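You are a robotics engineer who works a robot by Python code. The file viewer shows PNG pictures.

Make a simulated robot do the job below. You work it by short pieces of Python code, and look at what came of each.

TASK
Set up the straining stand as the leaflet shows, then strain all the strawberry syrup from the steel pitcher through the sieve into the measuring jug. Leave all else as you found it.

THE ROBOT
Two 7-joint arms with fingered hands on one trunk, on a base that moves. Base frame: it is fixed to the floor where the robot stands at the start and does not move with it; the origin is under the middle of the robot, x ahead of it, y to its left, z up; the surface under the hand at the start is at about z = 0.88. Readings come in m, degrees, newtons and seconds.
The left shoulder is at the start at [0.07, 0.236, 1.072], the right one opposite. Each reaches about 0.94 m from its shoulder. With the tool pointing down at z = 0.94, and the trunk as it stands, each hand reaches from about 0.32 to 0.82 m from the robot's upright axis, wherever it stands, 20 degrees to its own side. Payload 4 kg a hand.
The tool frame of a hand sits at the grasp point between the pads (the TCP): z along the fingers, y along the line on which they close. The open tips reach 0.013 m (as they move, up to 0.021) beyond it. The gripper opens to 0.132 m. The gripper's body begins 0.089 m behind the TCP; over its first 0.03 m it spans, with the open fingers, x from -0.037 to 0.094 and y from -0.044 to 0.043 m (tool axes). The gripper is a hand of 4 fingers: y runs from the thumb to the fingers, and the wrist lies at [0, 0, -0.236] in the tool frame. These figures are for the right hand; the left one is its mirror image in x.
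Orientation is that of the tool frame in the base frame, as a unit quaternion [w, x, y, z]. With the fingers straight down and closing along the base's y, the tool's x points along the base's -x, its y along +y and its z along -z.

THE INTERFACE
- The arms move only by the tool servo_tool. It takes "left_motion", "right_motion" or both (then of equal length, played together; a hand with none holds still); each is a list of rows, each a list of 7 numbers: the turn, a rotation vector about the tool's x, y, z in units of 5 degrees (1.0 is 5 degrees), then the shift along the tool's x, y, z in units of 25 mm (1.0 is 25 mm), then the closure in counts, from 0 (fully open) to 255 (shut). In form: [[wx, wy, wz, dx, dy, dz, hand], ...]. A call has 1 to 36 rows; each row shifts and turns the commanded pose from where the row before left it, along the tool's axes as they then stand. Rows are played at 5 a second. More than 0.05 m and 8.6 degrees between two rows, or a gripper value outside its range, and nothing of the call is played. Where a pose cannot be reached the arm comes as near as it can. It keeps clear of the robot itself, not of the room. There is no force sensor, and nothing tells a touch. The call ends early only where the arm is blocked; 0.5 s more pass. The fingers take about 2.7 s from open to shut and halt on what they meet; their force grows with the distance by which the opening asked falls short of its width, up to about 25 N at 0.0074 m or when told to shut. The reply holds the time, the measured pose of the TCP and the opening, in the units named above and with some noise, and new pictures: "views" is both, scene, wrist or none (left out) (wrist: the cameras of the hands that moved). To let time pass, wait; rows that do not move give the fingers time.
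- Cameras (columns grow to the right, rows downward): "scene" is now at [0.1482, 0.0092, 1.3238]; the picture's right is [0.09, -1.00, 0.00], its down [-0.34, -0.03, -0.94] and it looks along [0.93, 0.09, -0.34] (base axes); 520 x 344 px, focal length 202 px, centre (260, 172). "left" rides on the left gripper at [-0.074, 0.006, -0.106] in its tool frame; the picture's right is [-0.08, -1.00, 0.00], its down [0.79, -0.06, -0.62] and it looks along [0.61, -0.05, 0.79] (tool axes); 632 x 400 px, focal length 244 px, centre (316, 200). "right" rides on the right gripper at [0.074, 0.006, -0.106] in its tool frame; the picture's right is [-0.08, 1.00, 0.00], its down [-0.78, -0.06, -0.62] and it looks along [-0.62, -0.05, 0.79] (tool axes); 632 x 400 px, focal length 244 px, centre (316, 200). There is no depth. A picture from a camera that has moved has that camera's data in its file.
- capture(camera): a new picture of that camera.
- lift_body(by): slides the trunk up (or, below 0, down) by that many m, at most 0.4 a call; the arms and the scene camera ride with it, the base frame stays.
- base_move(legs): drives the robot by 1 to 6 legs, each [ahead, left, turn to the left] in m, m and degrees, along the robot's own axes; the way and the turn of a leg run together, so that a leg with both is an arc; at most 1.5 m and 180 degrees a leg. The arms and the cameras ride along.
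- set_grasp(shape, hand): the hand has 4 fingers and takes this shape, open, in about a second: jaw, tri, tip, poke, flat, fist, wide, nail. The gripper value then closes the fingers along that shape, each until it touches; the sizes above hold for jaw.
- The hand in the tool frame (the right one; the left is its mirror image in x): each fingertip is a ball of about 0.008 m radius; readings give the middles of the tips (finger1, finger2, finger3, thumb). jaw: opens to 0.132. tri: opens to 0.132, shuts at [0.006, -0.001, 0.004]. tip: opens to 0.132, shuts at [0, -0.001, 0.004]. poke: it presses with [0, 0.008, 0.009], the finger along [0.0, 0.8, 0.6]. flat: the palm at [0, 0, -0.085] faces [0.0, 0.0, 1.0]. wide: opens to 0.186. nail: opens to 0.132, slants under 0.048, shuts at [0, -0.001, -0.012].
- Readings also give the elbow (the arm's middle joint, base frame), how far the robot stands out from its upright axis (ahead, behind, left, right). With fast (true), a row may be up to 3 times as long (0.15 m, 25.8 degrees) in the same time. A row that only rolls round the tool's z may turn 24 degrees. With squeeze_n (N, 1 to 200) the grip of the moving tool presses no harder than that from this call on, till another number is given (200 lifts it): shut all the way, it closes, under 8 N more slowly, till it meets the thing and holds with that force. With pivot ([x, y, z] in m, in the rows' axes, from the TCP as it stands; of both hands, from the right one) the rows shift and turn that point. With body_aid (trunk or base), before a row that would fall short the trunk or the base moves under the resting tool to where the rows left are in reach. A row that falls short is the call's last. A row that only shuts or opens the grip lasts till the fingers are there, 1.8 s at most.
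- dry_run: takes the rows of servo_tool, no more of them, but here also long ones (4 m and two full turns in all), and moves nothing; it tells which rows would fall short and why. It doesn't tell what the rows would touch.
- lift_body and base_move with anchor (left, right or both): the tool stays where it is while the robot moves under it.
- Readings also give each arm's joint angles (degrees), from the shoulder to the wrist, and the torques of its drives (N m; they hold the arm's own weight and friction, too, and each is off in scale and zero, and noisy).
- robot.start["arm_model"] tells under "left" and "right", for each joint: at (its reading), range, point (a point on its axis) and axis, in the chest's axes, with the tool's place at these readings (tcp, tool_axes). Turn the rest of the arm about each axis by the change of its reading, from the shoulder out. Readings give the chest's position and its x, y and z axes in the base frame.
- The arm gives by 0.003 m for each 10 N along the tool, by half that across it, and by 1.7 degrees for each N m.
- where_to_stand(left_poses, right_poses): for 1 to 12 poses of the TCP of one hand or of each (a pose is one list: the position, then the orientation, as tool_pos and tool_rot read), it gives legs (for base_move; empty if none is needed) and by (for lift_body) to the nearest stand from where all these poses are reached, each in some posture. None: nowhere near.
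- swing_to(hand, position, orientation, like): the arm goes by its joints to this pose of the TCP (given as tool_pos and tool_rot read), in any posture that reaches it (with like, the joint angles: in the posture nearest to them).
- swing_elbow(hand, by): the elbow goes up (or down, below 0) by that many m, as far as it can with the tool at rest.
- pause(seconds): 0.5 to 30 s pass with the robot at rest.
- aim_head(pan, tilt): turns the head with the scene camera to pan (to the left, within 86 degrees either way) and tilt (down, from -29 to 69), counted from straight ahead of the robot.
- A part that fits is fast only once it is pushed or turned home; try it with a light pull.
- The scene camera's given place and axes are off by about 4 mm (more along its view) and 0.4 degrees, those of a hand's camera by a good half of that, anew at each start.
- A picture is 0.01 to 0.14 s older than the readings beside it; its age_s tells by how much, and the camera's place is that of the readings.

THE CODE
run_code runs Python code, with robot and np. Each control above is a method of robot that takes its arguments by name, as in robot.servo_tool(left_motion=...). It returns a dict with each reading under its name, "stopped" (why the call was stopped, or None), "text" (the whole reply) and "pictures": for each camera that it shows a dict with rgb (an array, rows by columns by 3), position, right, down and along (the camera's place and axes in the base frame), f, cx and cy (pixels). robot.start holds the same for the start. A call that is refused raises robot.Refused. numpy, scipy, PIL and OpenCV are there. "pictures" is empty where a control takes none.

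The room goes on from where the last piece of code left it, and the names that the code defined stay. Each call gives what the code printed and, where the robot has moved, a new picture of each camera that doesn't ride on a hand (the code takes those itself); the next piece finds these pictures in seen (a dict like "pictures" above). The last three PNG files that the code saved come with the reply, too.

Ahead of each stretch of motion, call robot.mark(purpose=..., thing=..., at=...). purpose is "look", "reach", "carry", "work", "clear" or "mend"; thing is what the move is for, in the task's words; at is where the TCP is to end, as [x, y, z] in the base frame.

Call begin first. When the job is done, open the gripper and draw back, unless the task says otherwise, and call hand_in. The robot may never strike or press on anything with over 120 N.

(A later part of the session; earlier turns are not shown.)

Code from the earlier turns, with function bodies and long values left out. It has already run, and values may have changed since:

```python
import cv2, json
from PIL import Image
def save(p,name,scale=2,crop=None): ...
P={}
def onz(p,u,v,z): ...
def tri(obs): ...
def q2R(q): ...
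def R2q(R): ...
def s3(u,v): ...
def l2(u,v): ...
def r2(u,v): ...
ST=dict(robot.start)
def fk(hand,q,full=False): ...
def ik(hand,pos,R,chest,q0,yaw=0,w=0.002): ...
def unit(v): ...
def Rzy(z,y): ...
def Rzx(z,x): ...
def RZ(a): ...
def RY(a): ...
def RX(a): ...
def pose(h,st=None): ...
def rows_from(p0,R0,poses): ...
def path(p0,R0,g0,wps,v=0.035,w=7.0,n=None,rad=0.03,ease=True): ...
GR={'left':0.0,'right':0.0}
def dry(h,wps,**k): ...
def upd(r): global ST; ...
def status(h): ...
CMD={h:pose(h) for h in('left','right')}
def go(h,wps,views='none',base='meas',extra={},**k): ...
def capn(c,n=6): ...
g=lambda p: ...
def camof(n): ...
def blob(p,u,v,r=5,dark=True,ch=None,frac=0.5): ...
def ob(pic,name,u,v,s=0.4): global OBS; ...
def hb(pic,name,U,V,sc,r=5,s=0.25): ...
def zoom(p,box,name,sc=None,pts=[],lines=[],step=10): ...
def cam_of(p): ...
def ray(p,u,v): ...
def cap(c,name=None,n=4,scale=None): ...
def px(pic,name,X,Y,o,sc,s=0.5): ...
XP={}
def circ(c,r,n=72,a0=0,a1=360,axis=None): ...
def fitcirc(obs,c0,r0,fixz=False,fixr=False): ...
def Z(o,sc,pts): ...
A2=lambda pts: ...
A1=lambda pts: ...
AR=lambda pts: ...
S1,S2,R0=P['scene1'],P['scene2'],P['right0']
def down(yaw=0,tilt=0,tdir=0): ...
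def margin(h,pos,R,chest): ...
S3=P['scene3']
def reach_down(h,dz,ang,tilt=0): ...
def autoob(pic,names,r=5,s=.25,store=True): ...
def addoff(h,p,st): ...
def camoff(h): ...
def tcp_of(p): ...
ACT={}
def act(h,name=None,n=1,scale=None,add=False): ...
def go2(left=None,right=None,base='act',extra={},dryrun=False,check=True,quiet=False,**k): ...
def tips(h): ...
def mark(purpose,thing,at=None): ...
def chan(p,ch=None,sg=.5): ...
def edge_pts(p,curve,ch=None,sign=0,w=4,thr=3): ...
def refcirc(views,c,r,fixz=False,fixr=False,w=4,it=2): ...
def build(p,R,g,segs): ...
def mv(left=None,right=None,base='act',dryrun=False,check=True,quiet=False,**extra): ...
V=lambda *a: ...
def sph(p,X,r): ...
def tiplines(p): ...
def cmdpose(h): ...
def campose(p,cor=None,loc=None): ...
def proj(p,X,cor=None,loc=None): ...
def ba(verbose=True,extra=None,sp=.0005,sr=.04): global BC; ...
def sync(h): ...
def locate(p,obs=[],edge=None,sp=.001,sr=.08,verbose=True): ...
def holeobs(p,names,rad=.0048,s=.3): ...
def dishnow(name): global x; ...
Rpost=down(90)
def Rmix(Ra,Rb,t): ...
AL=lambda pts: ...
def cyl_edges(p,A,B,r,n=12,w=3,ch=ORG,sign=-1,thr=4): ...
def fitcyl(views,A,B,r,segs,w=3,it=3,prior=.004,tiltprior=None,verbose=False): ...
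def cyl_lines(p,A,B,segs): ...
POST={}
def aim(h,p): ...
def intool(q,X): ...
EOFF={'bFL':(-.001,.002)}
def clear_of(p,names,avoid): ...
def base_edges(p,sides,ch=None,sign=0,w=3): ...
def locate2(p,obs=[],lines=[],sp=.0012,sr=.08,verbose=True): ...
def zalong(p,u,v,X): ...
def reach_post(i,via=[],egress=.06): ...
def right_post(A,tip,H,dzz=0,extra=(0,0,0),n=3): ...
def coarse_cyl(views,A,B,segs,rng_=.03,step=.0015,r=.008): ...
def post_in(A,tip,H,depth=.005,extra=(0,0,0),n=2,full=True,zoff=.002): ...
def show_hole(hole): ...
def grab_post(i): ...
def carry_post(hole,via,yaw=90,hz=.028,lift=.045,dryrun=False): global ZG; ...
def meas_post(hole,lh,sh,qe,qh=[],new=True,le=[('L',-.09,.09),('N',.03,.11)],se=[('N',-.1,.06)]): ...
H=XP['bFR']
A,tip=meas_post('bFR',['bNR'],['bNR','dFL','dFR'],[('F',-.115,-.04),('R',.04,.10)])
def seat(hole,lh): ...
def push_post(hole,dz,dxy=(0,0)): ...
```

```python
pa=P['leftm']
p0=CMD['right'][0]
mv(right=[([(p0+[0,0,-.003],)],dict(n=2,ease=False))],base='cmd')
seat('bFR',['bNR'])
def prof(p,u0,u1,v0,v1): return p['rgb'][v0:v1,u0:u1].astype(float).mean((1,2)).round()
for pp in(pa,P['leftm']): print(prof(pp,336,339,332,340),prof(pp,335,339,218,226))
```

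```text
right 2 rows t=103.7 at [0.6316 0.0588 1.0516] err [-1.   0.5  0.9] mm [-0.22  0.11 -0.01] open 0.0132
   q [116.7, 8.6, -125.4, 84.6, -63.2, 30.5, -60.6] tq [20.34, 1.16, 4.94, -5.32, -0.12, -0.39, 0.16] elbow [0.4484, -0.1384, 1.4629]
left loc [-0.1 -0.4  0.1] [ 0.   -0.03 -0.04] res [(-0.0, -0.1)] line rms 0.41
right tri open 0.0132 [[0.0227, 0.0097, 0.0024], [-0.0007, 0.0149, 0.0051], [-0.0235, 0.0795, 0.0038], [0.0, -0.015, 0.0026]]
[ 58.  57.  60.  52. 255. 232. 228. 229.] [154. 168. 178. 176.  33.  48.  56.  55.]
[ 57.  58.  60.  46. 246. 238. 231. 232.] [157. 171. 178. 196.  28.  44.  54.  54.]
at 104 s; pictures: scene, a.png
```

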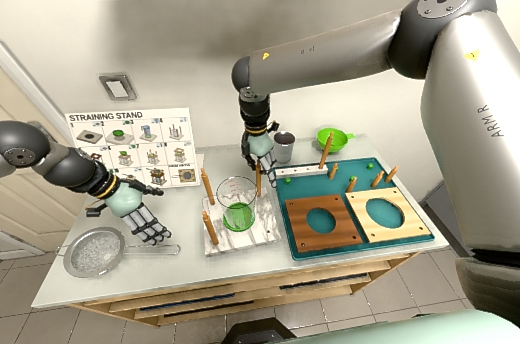

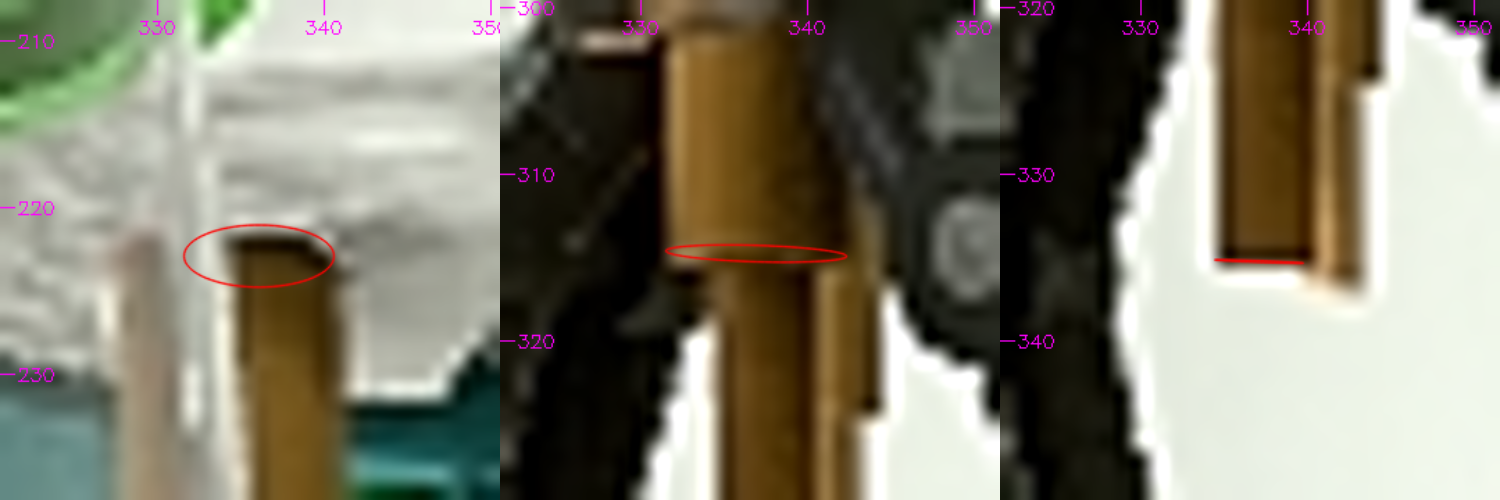

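```python
p0=CMD['right'][0]
mv(right=[([(p0+[0,0,.008],)],dict(n=2,ease=False))],base='cmd')
seat('bFR',['bNR'])
for pp in(pa,P['leftm']): print(prof(pp,336,339,332,342),prof(pp,335,339,218,228))
```

```text
right 2 rows t=104.5 at [0.6321 0.0587 1.0568] err [-0.5  0.3 -1.9] mm [-0.09  0.19 -0.17] open 0.0123
   q [117.2, 8.6, -125.2, 84.7, -63.6, 31.0, -60.6] tq [24.93, 1.6, 7.47, -7.53, -0.13, -0.18, 0.06] elbow [0.4446, -0.1421, 1.4654]
left loc [-0.6  0.3  0.1] [-0.01  0.01 -0.02] res [(0.1, 0.0)] line rms 0.85
right tri open 0.0123 [[0.0227, 0.0097, 0.0024], [-0.0002, 0.0157, 0.0063], [-0.0235, 0.0795, 0.0038], [-0.0004, -0.0154, 0.003]]
[ 58.  57.  60.  52. 255. 232. 228. 229. 229. 229.] [154. 168. 178. 176.  33.  48.  56.  55.  56.  63.]
[ 53.  53.  54.  44. 241. 225. 219. 219. 219. 219.] [150. 161. 170. 170.  28.  40.  51.  50.  52.  59.]
at 104 s; pictures: scene, a.png
```

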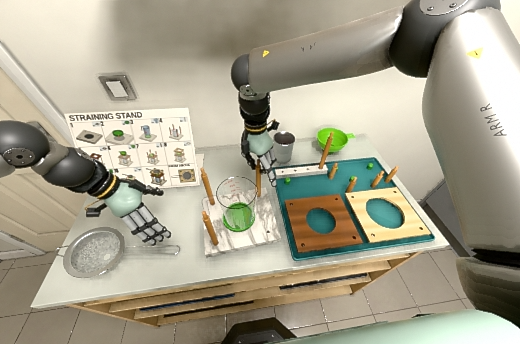

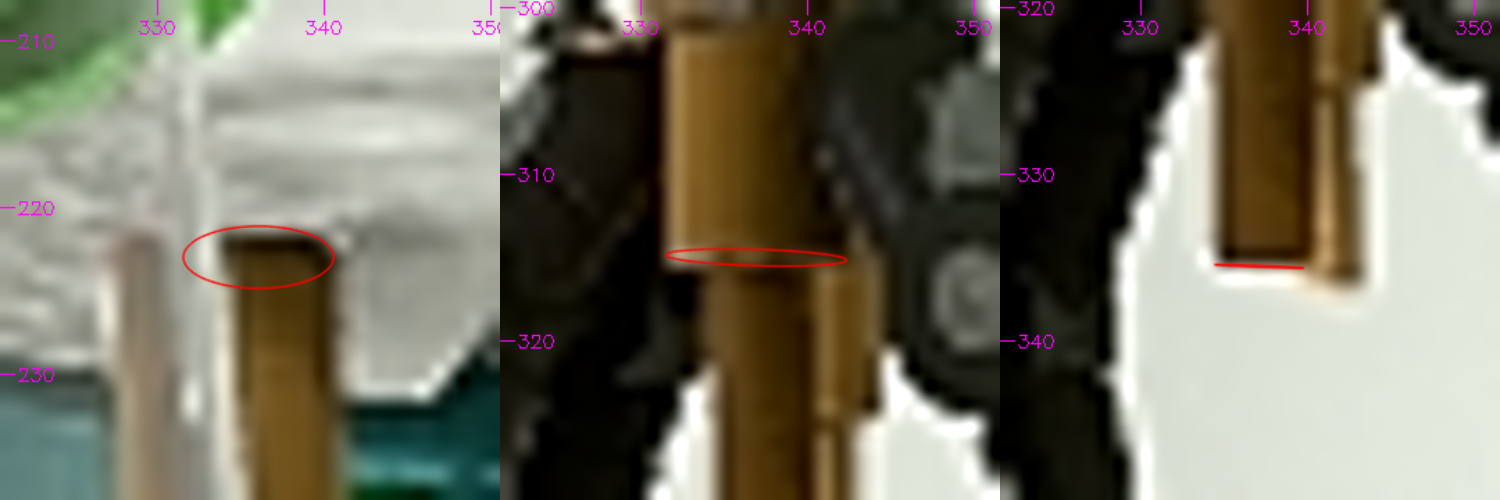

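```python
reach_post(4,[(.69,-.09)])
print(ACT['right'][0][:2]-POST[4][0][:2])
assert np.abs(ACT['right'][0][:2]-POST[4][0][:2]).max()<.006
grab_post(4)
import shutil; shutil.copy('a.png','b.png')
T=np.array(ST['right_fingertips']); assert T[1,1]-T[3,1]>.027
EOFF['bNR']=(0,0)
carry_post('bNR',[(.64,-.15),(.51,.0)],yaw=90,hz=.028)
H=XP['bNR']
A,tip=meas_post('bNR',[],['dNL','dFL','dFR'],[('N',-.115,-.03),('R',-.10,-.04)])
```

```text
right 16 rows t=109.9 at [ 0.7352 -0.2195  1.0986] err [-1.5  1.8 -1.4] mm [-0.07  0.17 -0.14] open 0.0422
   q [115.9, 23.5, -138.9, 55.9, -71.5, 40.3, -61.1] tq [25.01, -1.35, 5.3, -7.15, 0.12, -0.06, 0.14] elbow [0.436, -0.2326, 1.4447]
[-0.002   0.0033]
right 6 rows t=112.5 at [ 0.7378 -0.2256  1.0547] err [-0.7 -1.  -2.7] mm [-0.12  0.2  -0.07] open 0.0132
   q [111.5, 24.4, -137.9, 55.5, -68.1, 37.4, -59.7] tq [25.52, -1.94, 4.92, -7.63, 0.08, 0.05, 0.02] elbow [0.4439, -0.2367, 1.4203]
right tri open 0.0132 [[0.0232, 0.0048, 0.0006], [-0.001, 0.0163, 0.0051], [-0.0229, 0.093, -0.0038], [0.0001, -0.0128, 0.002]]
right 18 rows t=117.3 at [0.4843 0.0462 1.0833] err [ 1.7  0.7 -2.1] mm [-0.17  0.24 -0.06] open 0.0113
   q [120.9, 23.2, -111.1, 121.2, -68.4, 20.0, 6.7] tq [18.9, 0.22, 8.37, -4.24, 0.01, 0.1, 0.13] elbow [0.4174, -0.2239, 1.4841]
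left loc [-0.6  0.1  0. ] [-0.   -0.02 -0.05] res [] line rms 0.77
scene loc [-0.3  0.   0. ] [-0.    0.01 -0.01] res [(-0.1, 0.1), (0.0, -0.0), (0.0, -0.0)] line rms 
right loc [-0.4  1.1  0.1] [0.02 0.01 0.02] res [] line rms 0.7
  n [35, 16, 13] bias [ 0.29 -0.33  0.02] sd [0.46 1.26 0.2  1.08]
tcp [0.4839 0.0473 1.0834] tip-hole [ 0.6 -0.4  9.5] top-hole [ -0.3   2.  170. ] tilt [-0.343   0.8375]
right tri open 0.0113 [[0.0234, 0.0126, 0.0051], [0.0002, 0.0156, 0.0063], [-0.0227, 0.0927, -0.0051], [0.0002, -0.016, 0.0041]]
at 117 s; pictures: scene, b.png, a.png
```

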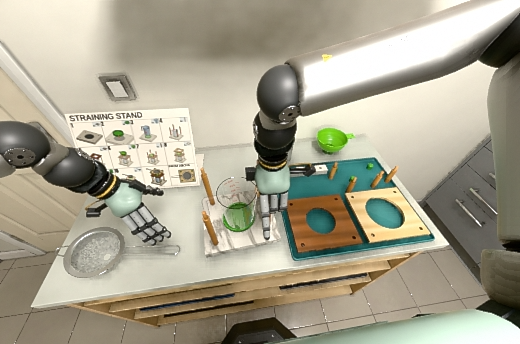

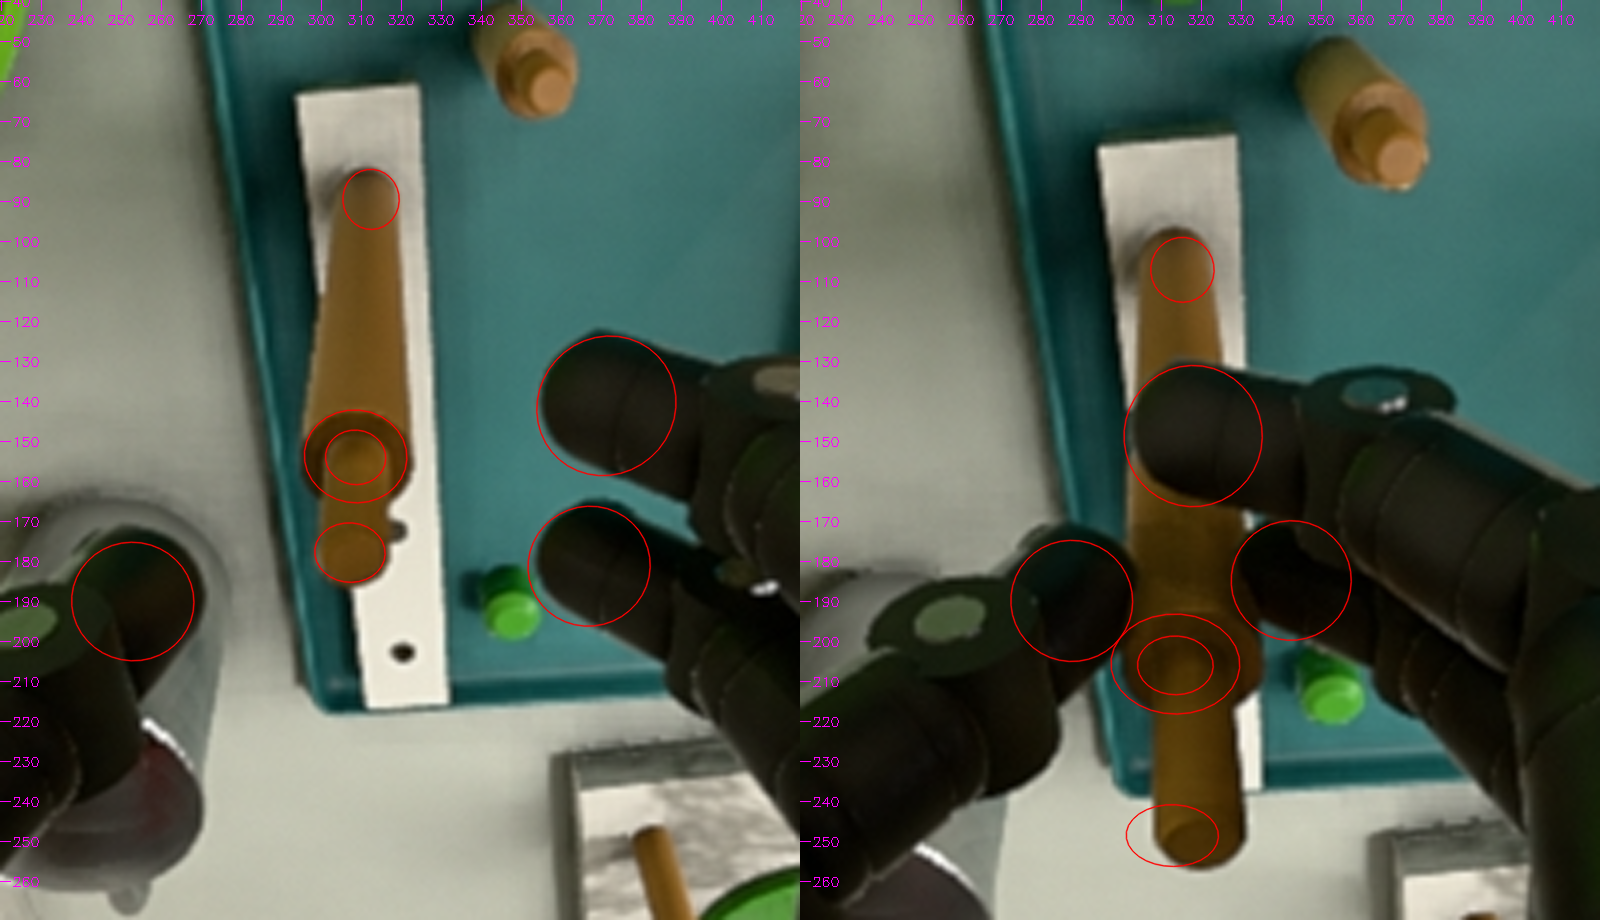

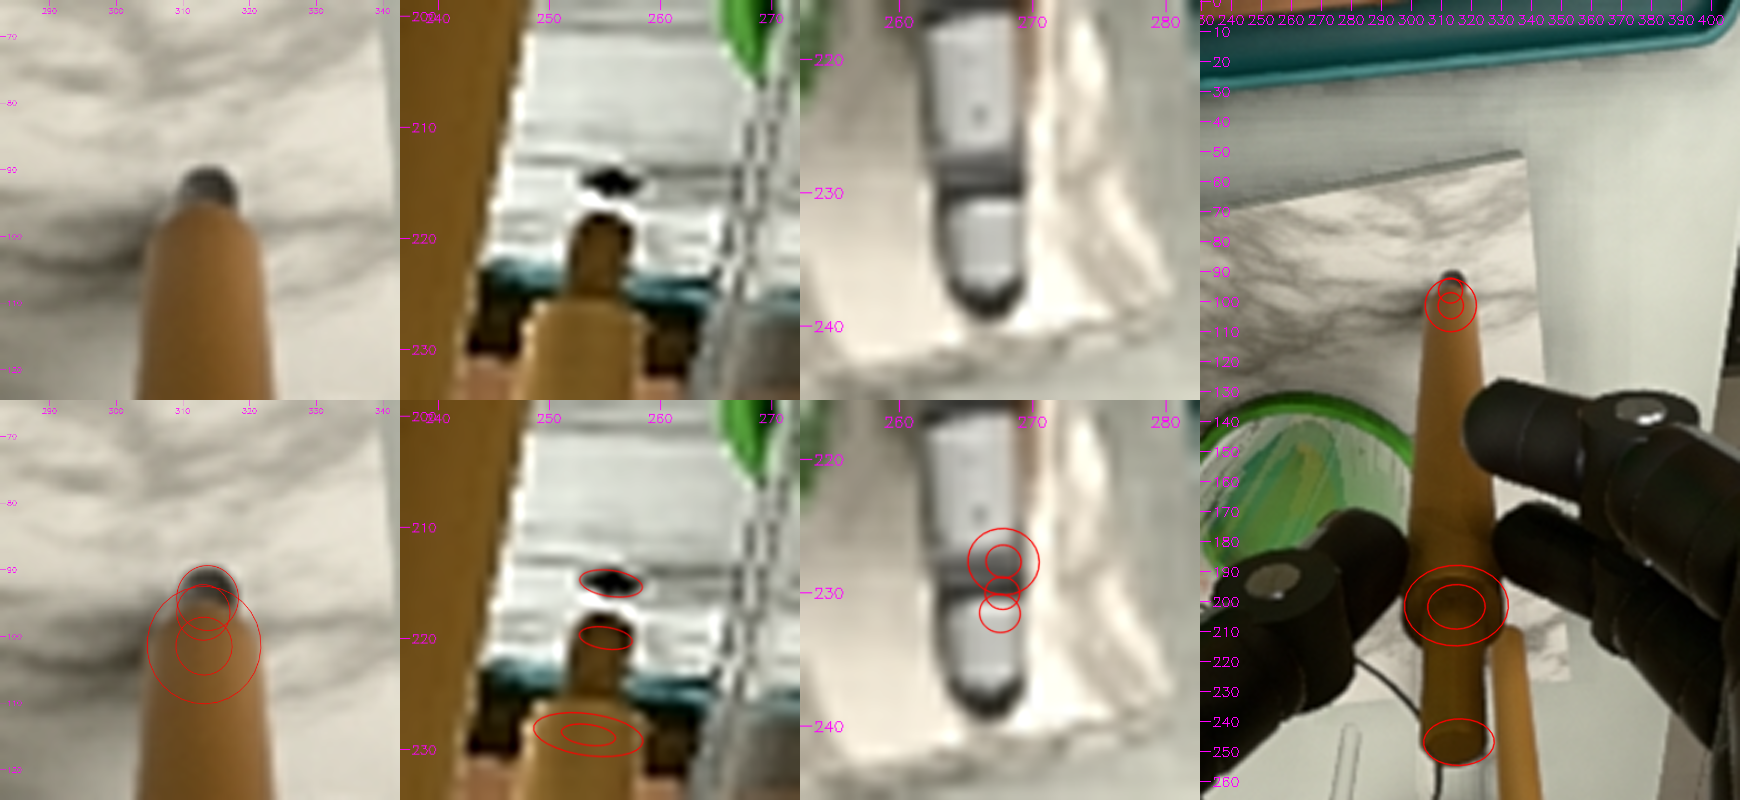

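```python
post_in(A,tip+[0,.0025,-.0012],H,zoff=0.0,n=1,extra=(0,-.0004,0),full=False)
show_hole('bNR')
```

```text
shift [-0.6 -2.5  0. ] h 0.008323323847523212
right 4 rows t=118.6 at [0.4826 0.0437 1.0703] err [ 0.6  0.7 -1.8] mm [-0.14  0.15 -0.04] open 0.0114
   q [119.5, 23.4, -112.0, 121.5, -67.9, 18.0, 6.6] tq [17.86, 0.12, 7.84, -3.8, 0.08, -0.01, 0.11] elbow [0.4253, -0.2242, 1.4758]
right tri open 0.0114 [[0.0234, 0.0126, 0.0051], [-0.0006, 0.0135, 0.0052], [-0.0232, 0.0976, -0.0081], [0.0, -0.0152, 0.0032]]
at 120 s; pictures: scene, a.png
```

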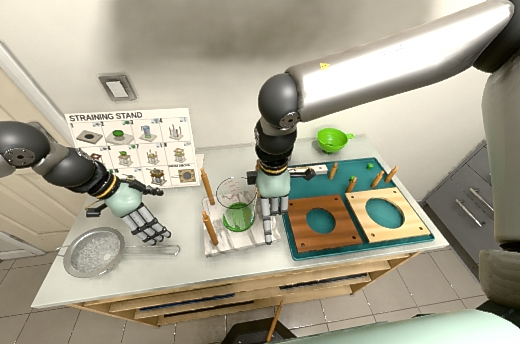

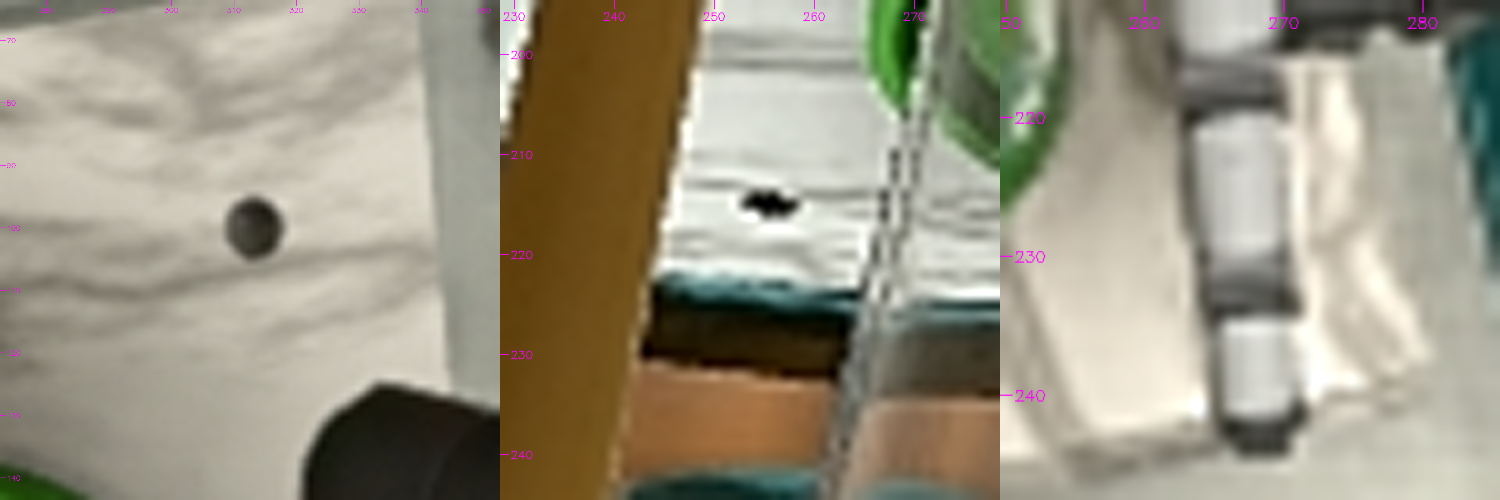

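```python
s=cap('scene','scene8',n=1);print(ST['time'])
s=cap('scene','scene8',n=3);print(ST['time'])
zoom(s,(180,250,380,344),'a.png')
q=cap('right','right20',n=2);save(q,'b.png',2)
p=cap('left','left11',n=2);save(p,'c.png',2)
```

```text
118.6
118.6
a.png origin 180 250 scale 7
at 120 s; pictures: a.png, b.png, c.png
```

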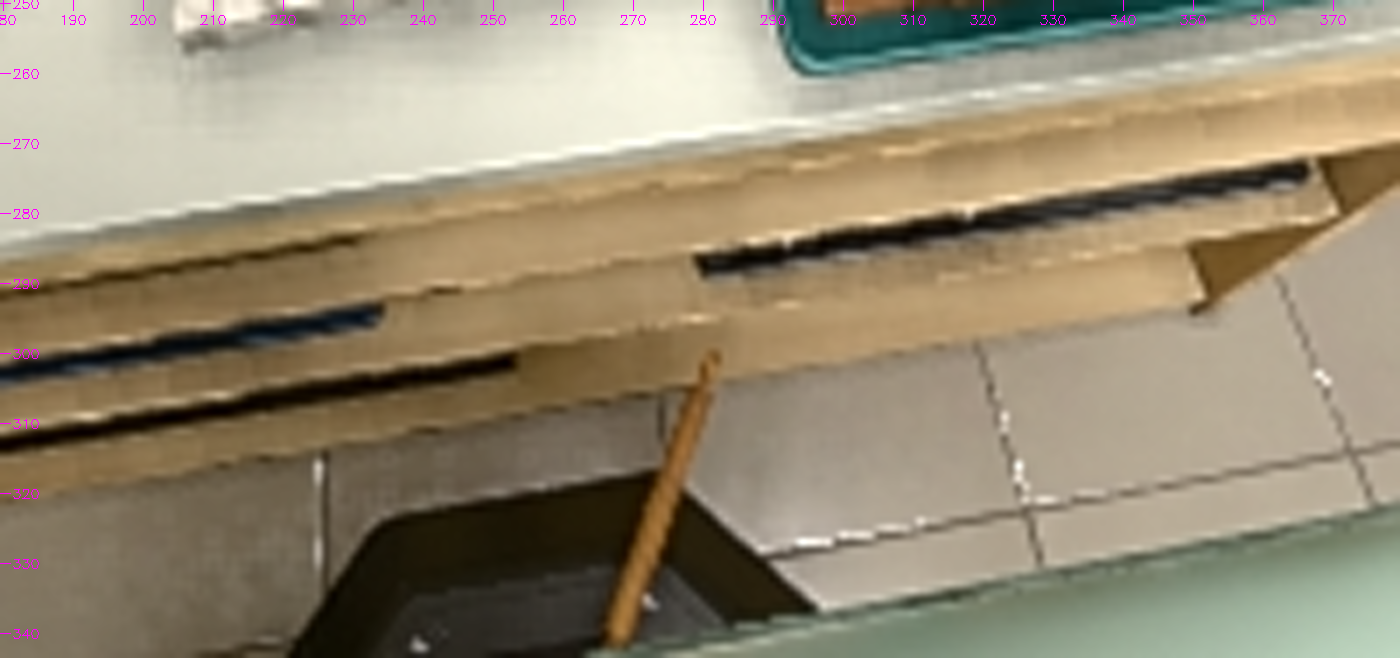

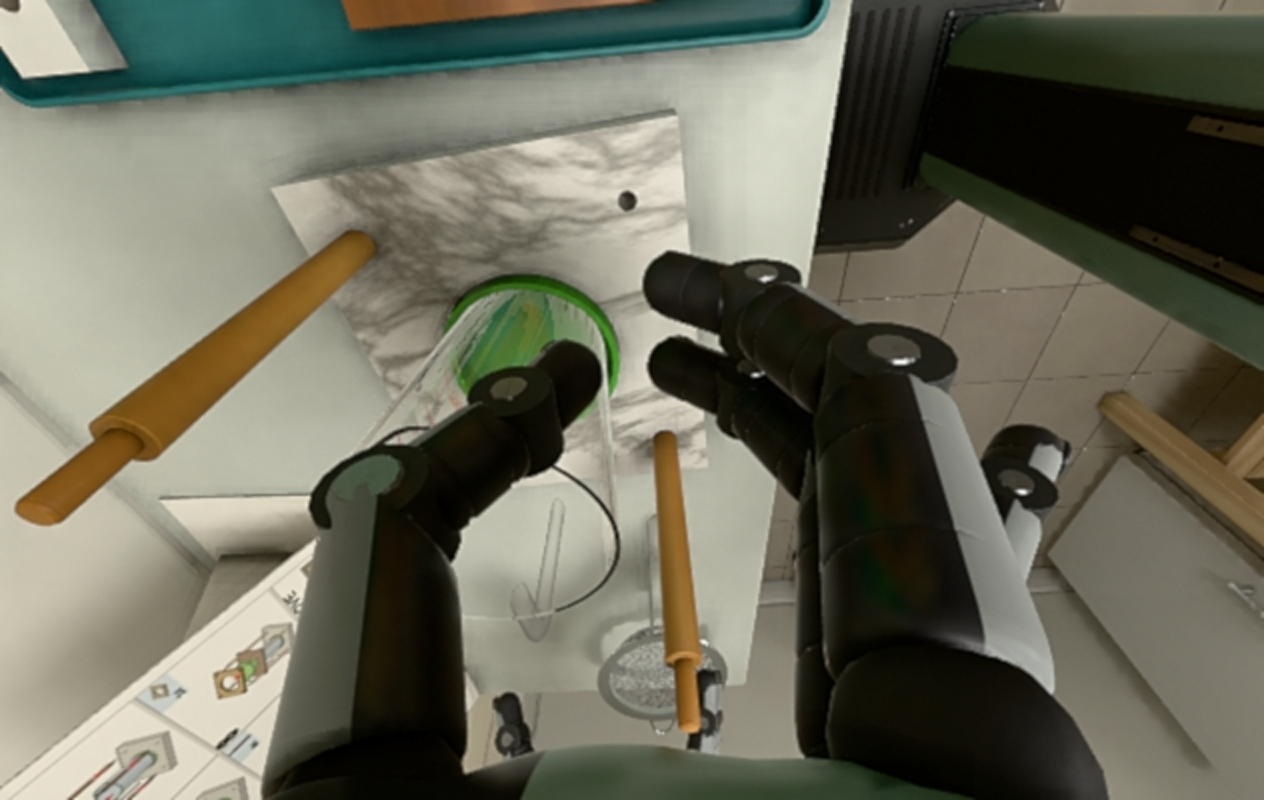

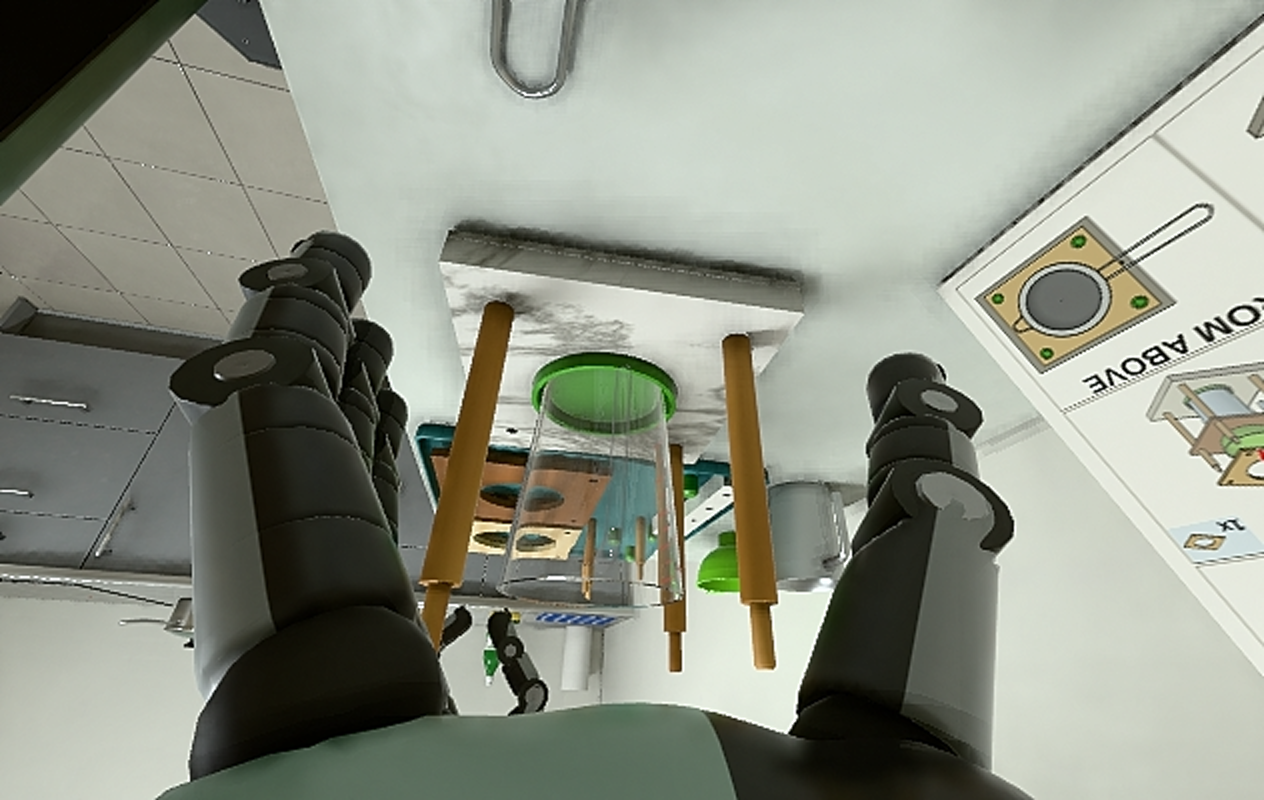

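```python
mark('mend','long post')
r=upd(robot.aim_head(pan=-10,tilt=69))
s=cap('scene','scene9',n=4);print(ST['time'],s['position'])
zoom(s,(180,170,380,300),'a.png')
```

```text
121.2 [0.1694 0.1135 1.5049]
a.png origin 180 170 scale 7
at 121 s; pictures: scene, a.png
```

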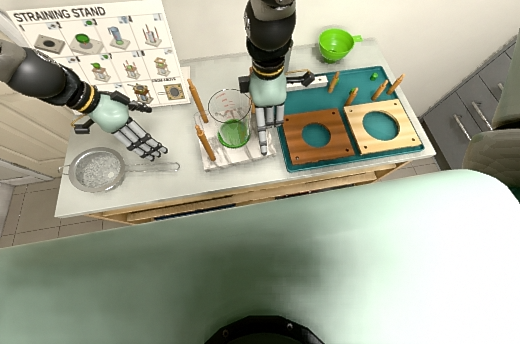

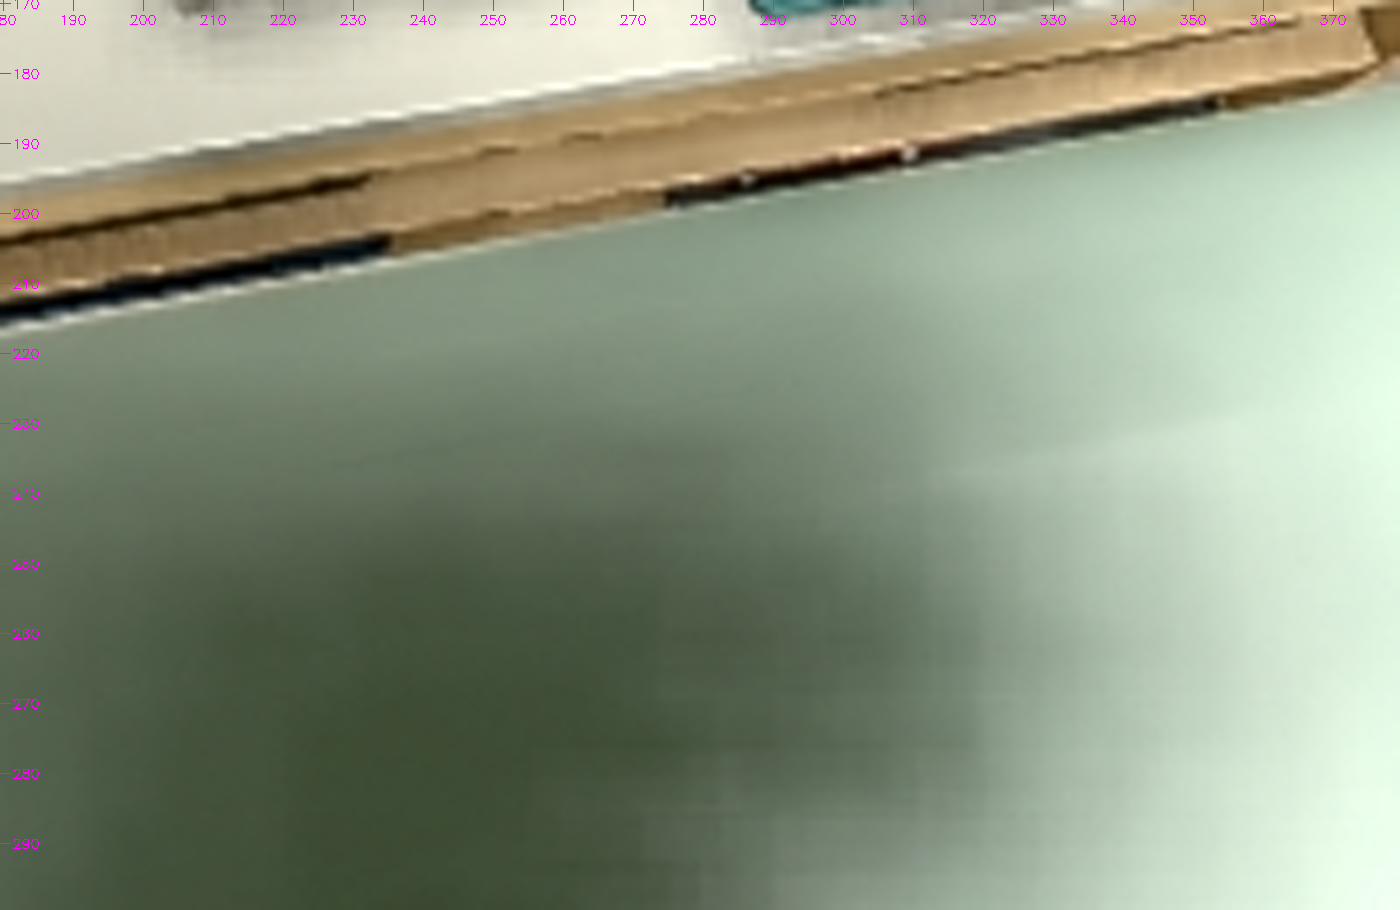

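```python
sync('right')
mark('mend','long post')
seg=[([(V(.45,-.05,1.10),down(85),120),(V(.33,-.29,1.08),down(75),0)],dict(v=.035,rad=.06))]
mv(right=seg,base='cmd')
r=upd(robot.aim_head(pan=-8,tilt=46))
s=cap('scene','scene10',n=4);q=act('right','right21',n=3)
zoom(s,(200,270,340,344),'a.png');save(q,'b.png',2)
```

```text
DRY 13 rows: right hand would fall short: row 8, 9, 10, 11, 12 (row 8: joint 4, 5 at its end (1 is at the shoulder); short by 0.032 m and 1.0 degrees; the last pose is in reach with the trunk moved by -0.1 m; with body_aid the robot looks for a place from which the rows are in reach)
right fingertips at the last pose, as now bent (base frame): [[0.309, -0.308, 1.075], [0.316, -0.286, 1.075], [0.237, -0.241, 1.092], [0.344, -0.294, 1.077]]
Traceback (most recent call last):
  File "code68", line 5, in <module>
    mv(right=seg,base='cmd')
    ~~^^^^^^^^^^^^^^^^^^^^^^
  File "code19", line 29, in mv
    if not ok: raise RuntimeError('not in reach')
               ^^^^^^^^^^^^^^^^^^^^^^^^^^^^^^^^^^
RuntimeError: not in reach
at 121 s; pictures: scene
```

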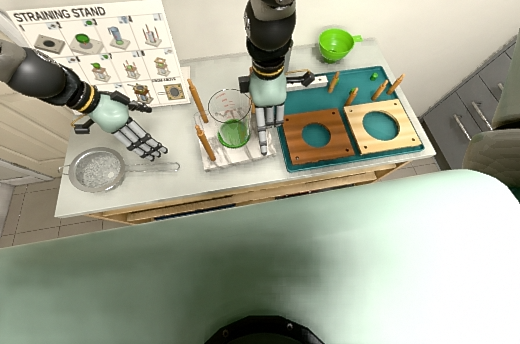

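```python
seg=[([(V(.45,-.10,1.10),down(85,6,170),100),(V(.33,-.34,1.06),down(75,16,150),0)],dict(v=.035,rad=.06))]
if mv(right=seg,base='cmd',dryrun=True):
    mv(right=seg,base='cmd')
    r=upd(robot.aim_head(pan=-8,tilt=46))
    s=cap('scene','scene10',n=4);q=act('right','right21',n=3)
    zoom(s,(200,270,340,344),'a.png');save(q,'b.png',2)
```

```text
DRY 14 rows: right hand would fall short: row 10, 11, 12, 13, 14 (row 10: joint 3, 5 at its end (1 is at the shoulder); short by 0.018 m and 1.0 degrees; another posture of the arm reaches the last pose; with body_aid the robot looks for a place from which the rows are in reach)
right fingertips at the last pose, as now bent (base frame): [[0.308, -0.358, 1.057], [0.315, -0.336, 1.059], [0.243, -0.294, 1.1], [0.343, -0.343, 1.053]]
at 121 s; pictures: scene
```

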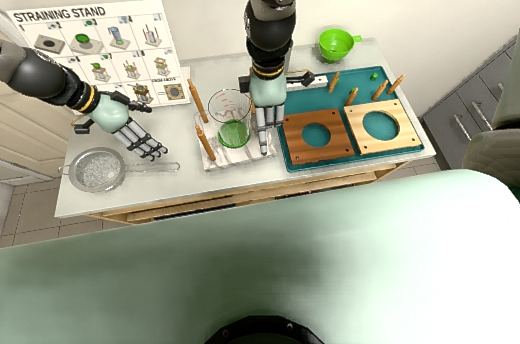

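```python
ok=False
for tgt,R_ in [(V(.385,-.07,1.08),down(55,4,180)),(V(.39,-.05,1.09),down(50,6,180)),(V(.40,-.03,1.10),down(40,8,200))]:
    seg=[([(tgt,R_,0)],dict(v=.03))]
    if mv(right=seg,base='cmd',dryrun=True): ok=True;break
if ok:
    mv(right=seg,base='cmd')
    r=upd(robot.aim_head(pan=-8,tilt=46))
    s=cap('scene','scene10',n=4);q=act('right','right21',n=3)
    zoom(s,(200,270,340,344),'a.png');save(q,'b.png',2)
```

```text
DRY 7 rows: every row is in reach
right fingertips at the last pose, as now bent (base frame): [[0.359, -0.08, 1.077], [0.373, -0.062, 1.076], [0.315, 0.008, 1.097], [0.397, -0.079, 1.076]]
right 7 rows t=123.8 at [ 0.3863 -0.071   1.0799] err [ 1.3 -1.  -0.1] mm [-0.19 -0.04 -0.33] open 0.11
   q [112.8, 48.8, -97.8, 144.5, -83.0, 20.2, 41.2] tq [14.65, -1.81, 6.8, -3.09, 0.18, 0.06, 0.14] elbow [0.367, -0.3554, 1.4148]
a.png origin 200 270 scale 10
at 125 s; pictures: scene, a.png, b.png
```

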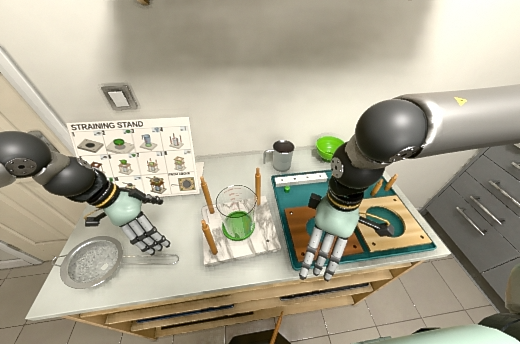

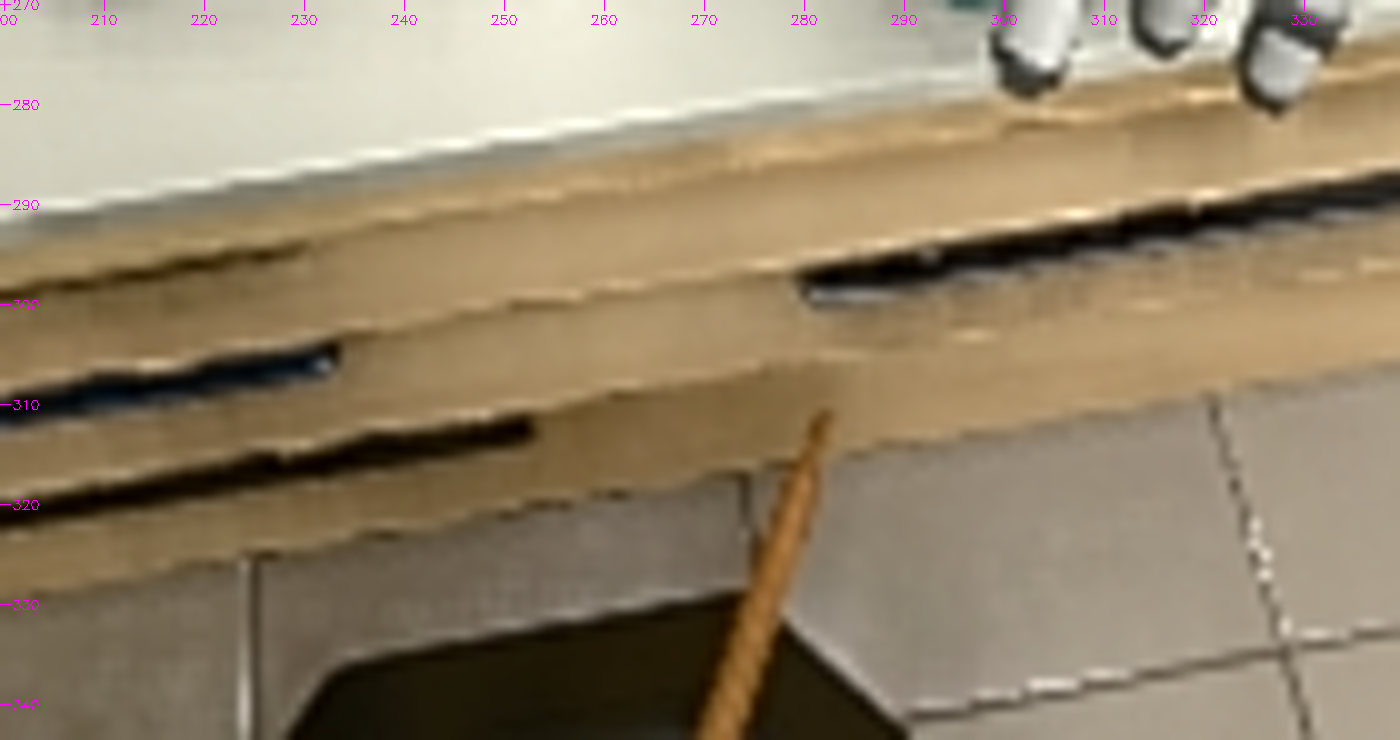

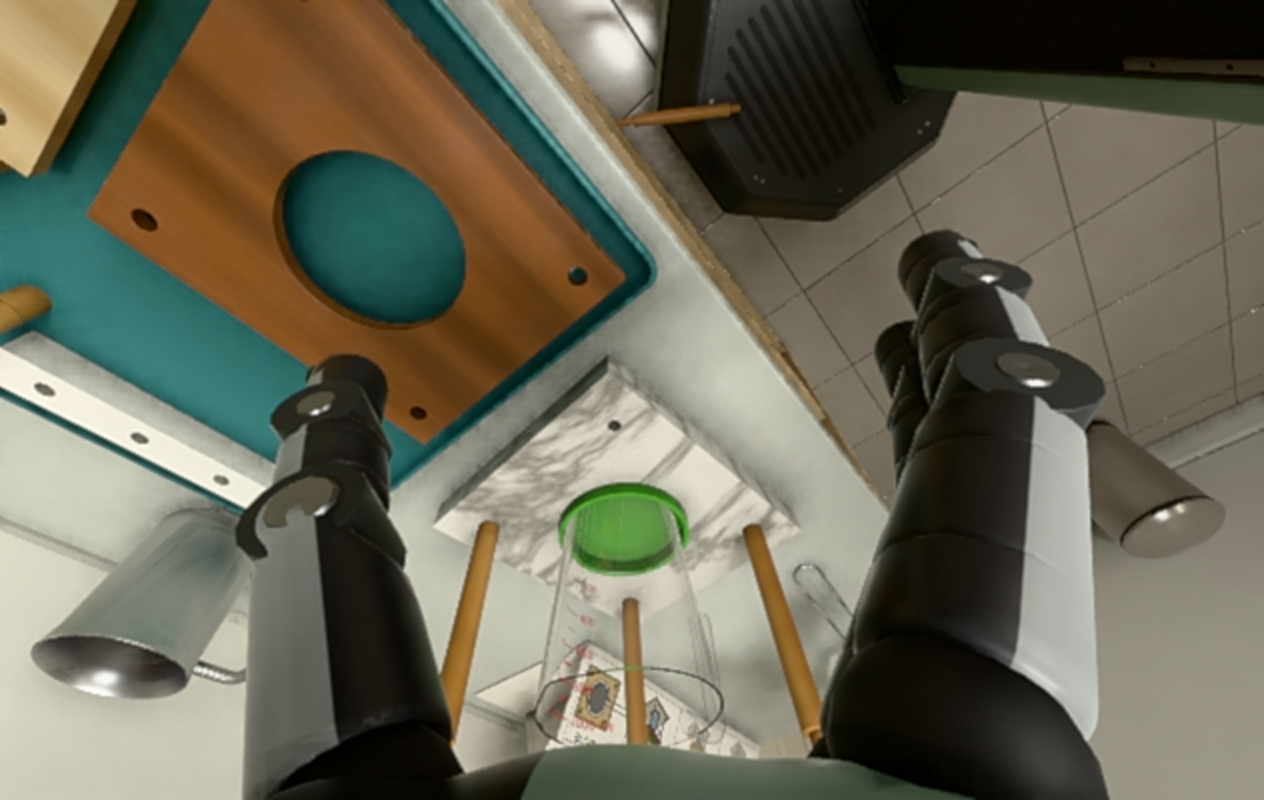

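```python
q=P['right21'];s8=P['scene8'];s=P['scene10']
locate2(q,holeobs(q,['bNR'])+holeobs(q,['dFR','dFL','dNL'],.006,.5))
zoom(q,(295,30,395,90),'a.png')
far=tri([(q,*l2(619,123)[1:]),(s,*Z((200,270),10,[(826,412)])[0]),(s8,*Z((180,250),7,[(714,352)])[0])]);print('far',far)
# near end: on the ray of the right camera and in the plane seen from the head
o,d=ray(q,*l2(741,108)[1:]); o1,d1=ray(s8,*Z((180,250),7,[(714,352)])[0]);_,d2=ray(s8,*Z((180,250),7,[(617,640)])[0]); n_=np.cross(d1,d2)
near=o+d*((o1-o)@n_)/(d@n_);print('near',near,np.linalg.norm(near-far[0]))
print('base corner FR',tri([(q,*l2(657,118)[1:]),(s8,*Z((180,250),7,[(660,470)])[0]),(s,*Z((200,270),10,[(752,591)])[0])]))
print('base corner FL',tri([(q,*l2(724,213)[1:]),(s8,*Z((180,250),7,[(383,521)])[0]),(s,*Z((200,270),10,[(342,666)])[0])]))
print('screws',tri([(q,*l2(711,101)[1:]),(s8,*Z((180,250),7,[(650,601)])[0])]),tri([(q,*l2(760,179)[1:]),(s8,*Z((180,250),7,[(420,645)])[0])]))
def onx(p,u,v,x):
    o,d=ray(p,u,v);return o+d*(x-o[0])/d[0]
for uv in[(1022,711),(1087,660),(1163,608),(1243,548)]: print(onx(S3,*s3(*uv)[1:],.397))
for uv in[(1074,1005),(1137,937),(1210,873),(1283,805)]: print(onx(S2,*s3(*uv)[1:],.397))
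```

```text
right loc [-0.9  0.7  0.6] [0.02 0.   0.03] res [(0.2, 0.1), (0.0, 0.0), (0.0, 0.1), (-0.2, -0.4)] line rms 
a.png origin 295 30 scale 15
far (array([ 0.3836, -0.0346,  0.2779]), [array([-0.3,  0.7]), array([0.1, 0.3]), array([0.2, 0.1])])
near [0.216  0.0755 0.2769] 0.20054983045112532
base corner FR (array([0.3277, 0.0119, 0.18  ]), [array([ 0.1, -0.1]), array([ 0.2, -0. ]), array([-0.3, -0.1])])
base corner FL (array([0.3261, 0.2286, 0.1839]), [array([ 0.1, -0.2]), array([ 0.1, -0.2]), array([-0.1,  0. ])])
screws (array([0.2468, 0.0396, 0.2583]), [array([-0.1,  0.2]), array([0.1, 0.1])]) (array([0.2454, 0.2016, 0.2422]), [array([-0.2,  0.4]), array([0.2, 0.3])])
[ 0.397  -0.5132  0.0286]
[ 0.397  -0.5065  0.3453]
[ 0.397  -0.5163  0.5481]
[ 0.397  -0.5147  0.7078]
[ 0.397  -0.519   0.0238]
[ 0.397  -0.5062  0.3469]
[ 0.397  -0.5159  0.5495]
[ 0.397  -0.5183  0.7071]
at 125 s; pictures: a.png
```

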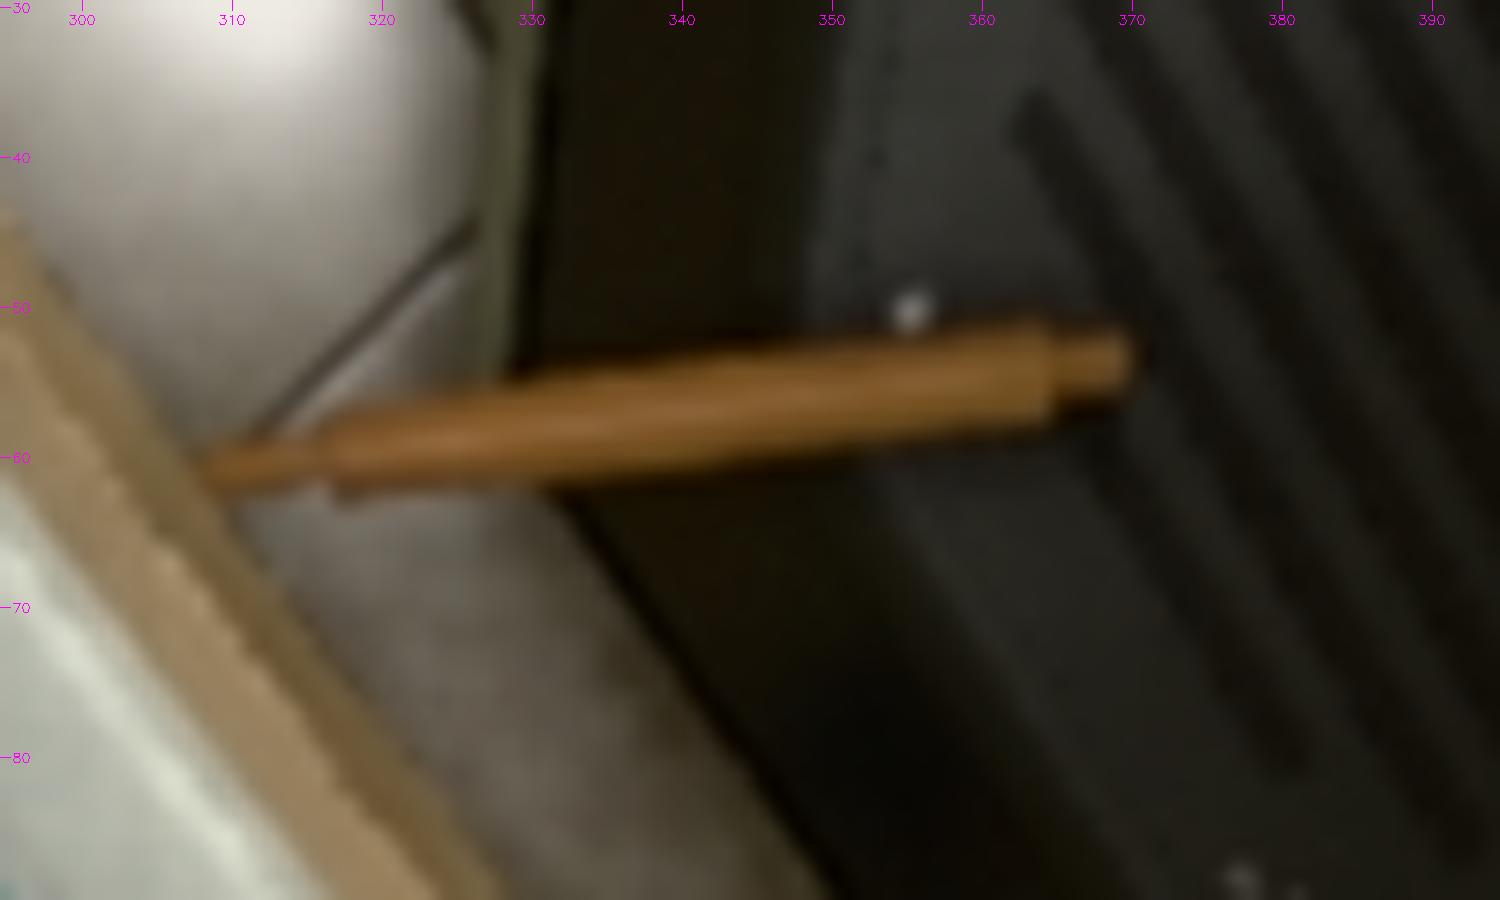

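```python
L0=P['left0'];Q=P['right21']
print('bin',onz(Q,*l2(1095,425)[1:],0),onz(L0,*l2(140,325)[1:],0),onz(L0,*l2(108,297)[1:],0))
print('leg',onz(L0,*l2(410,495)[1:],0),onz(P['right20'],*l2(1105,400)[1:],0))
print('rear',onz(L0,*l2(560,578)[1:],0),onz(L0,*l2(420,572)[1:],0))
print('left wall',onz(L0,*l2(80,378)[1:],0),onz(L0,*l2(188,525)[1:],0),onz(Q,*l2(1200,420)[1:],0))
print('right cab',onz(L0,*l2(1010,545)[1:],0),onz(L0,*l2(1170,372)[1:],0))
print('fridge',onz(P['right20'],*l2(1130,457)[1:],0),onz(P['right20'],*l2(1050,555)[1:],0))
print(ST['stands out'],ST['robot x, y, heading'],ST['chest position'],ST['left_elbow'])
ax=unit(near-far[0]);print(ax)
rob=V(*ST['robot x, y, heading'][:2],0)
for d_ in(.05,.063):
  G=far[0]+ax*d_
  for zs in(1.0,1.1):
    for yaw in(-33,147):
        q0=np.array([20,30,-20,60,0,0,0.])
        qq,ep,er=ik('right',G+[0,0,.005],down(yaw),[ST['chest position'][0],ST['chest position'][1],zs],q0)
        print(d_,zs,yaw,qq.round(),round(ep,4),round(er,2))
```

```text
bin [-0.2477  1.6723  0.    ] [-0.2294  1.6062  0.    ] [-0.1453  1.6462  0.    ]
leg [-0.9104  0.9879  0.    ] [-0.9069  0.9974  0.    ]
rear [-1.4273  0.4321  0.    ] [-1.427   1.0467  0.    ]
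left wall [-0.4373  1.8903  0.    ] [-1.1617  1.9062 -0.    ] [-0.5312  1.8997  0.    ]
right cab [-1.0375 -1.4399  0.    ] [-0.1564 -1.4394  0.    ]
fridge [-1.1185  1.2588  0.    ] [-1.0997  1.8158  0.    ]
[0.553, 0.288, 0.617, 0.546] [0.0599, 0.1239, 0.3] [0.0627, 0.1209, 1.3198] [0.2915, 0.6599, 1.3632]
[-0.8359  0.5489 -0.005 ]
0.05 1.0 -33 [-12.  18. -33.  91. -24. -69.   2.] 0.0 0.0
0.05 1.0 147 [-20. -23.  -1.  88.  45. -58.  75.] 0.0 0.0
0.05 1.1 -33 [ -3.  14. -43.  65. -14. -52.  -1.] 0.0 0.0
0.05 1.1 147 [-10. -23.  13.  63.  28. -44.  85.] 0.0 0.0
0.063 1.0 -33 [-12.  18. -35.  92. -22. -69.   2.] 0.0 0.0
0.063 1.0 147 [-22. -23.  -3.  89.  45. -58.  76.] 0.0 0.0
0.063 1.1 -33 [ -4.  14. -44.  66. -13. -53.  -2.] 0.0 0.0
0.063 1.1 147 [-12. -23.  11.  64.  27. -43.  87.] 0.0 0.0
at 125 s; pictures: none, as the robot has not moved
```

```python
ROB0=np.array(ST['robot x, y, heading'])
farR=far[0]-V(ROB0[0],ROB0[1],0);nearR=near-V(ROB0[0],ROB0[1],0)
mark('mend','long post')
r=upd(robot.base_move(legs=[[-.30,.197,0]]));print(ST['robot x, y, heading'],r.get('stopped'),[l for l in r['text'].split('\n') if 'cut' in l or 'bump' in l])
q=act('right','right22',n=3);s=cap('scene','scene11',n=3);print(ST['time'])
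rob=V(*ST['robot x, y, heading'][:2],0)
zoom(q,(280,10,420,110),'a.png',pts=[proj(q,farR+rob),proj(q,nearR+rob)])
```

```text
[-0.2338, 0.3191, 0.5] None []
128.2
a.png origin 280 10 scale 10
at 128 s; pictures: scene, a.png
```

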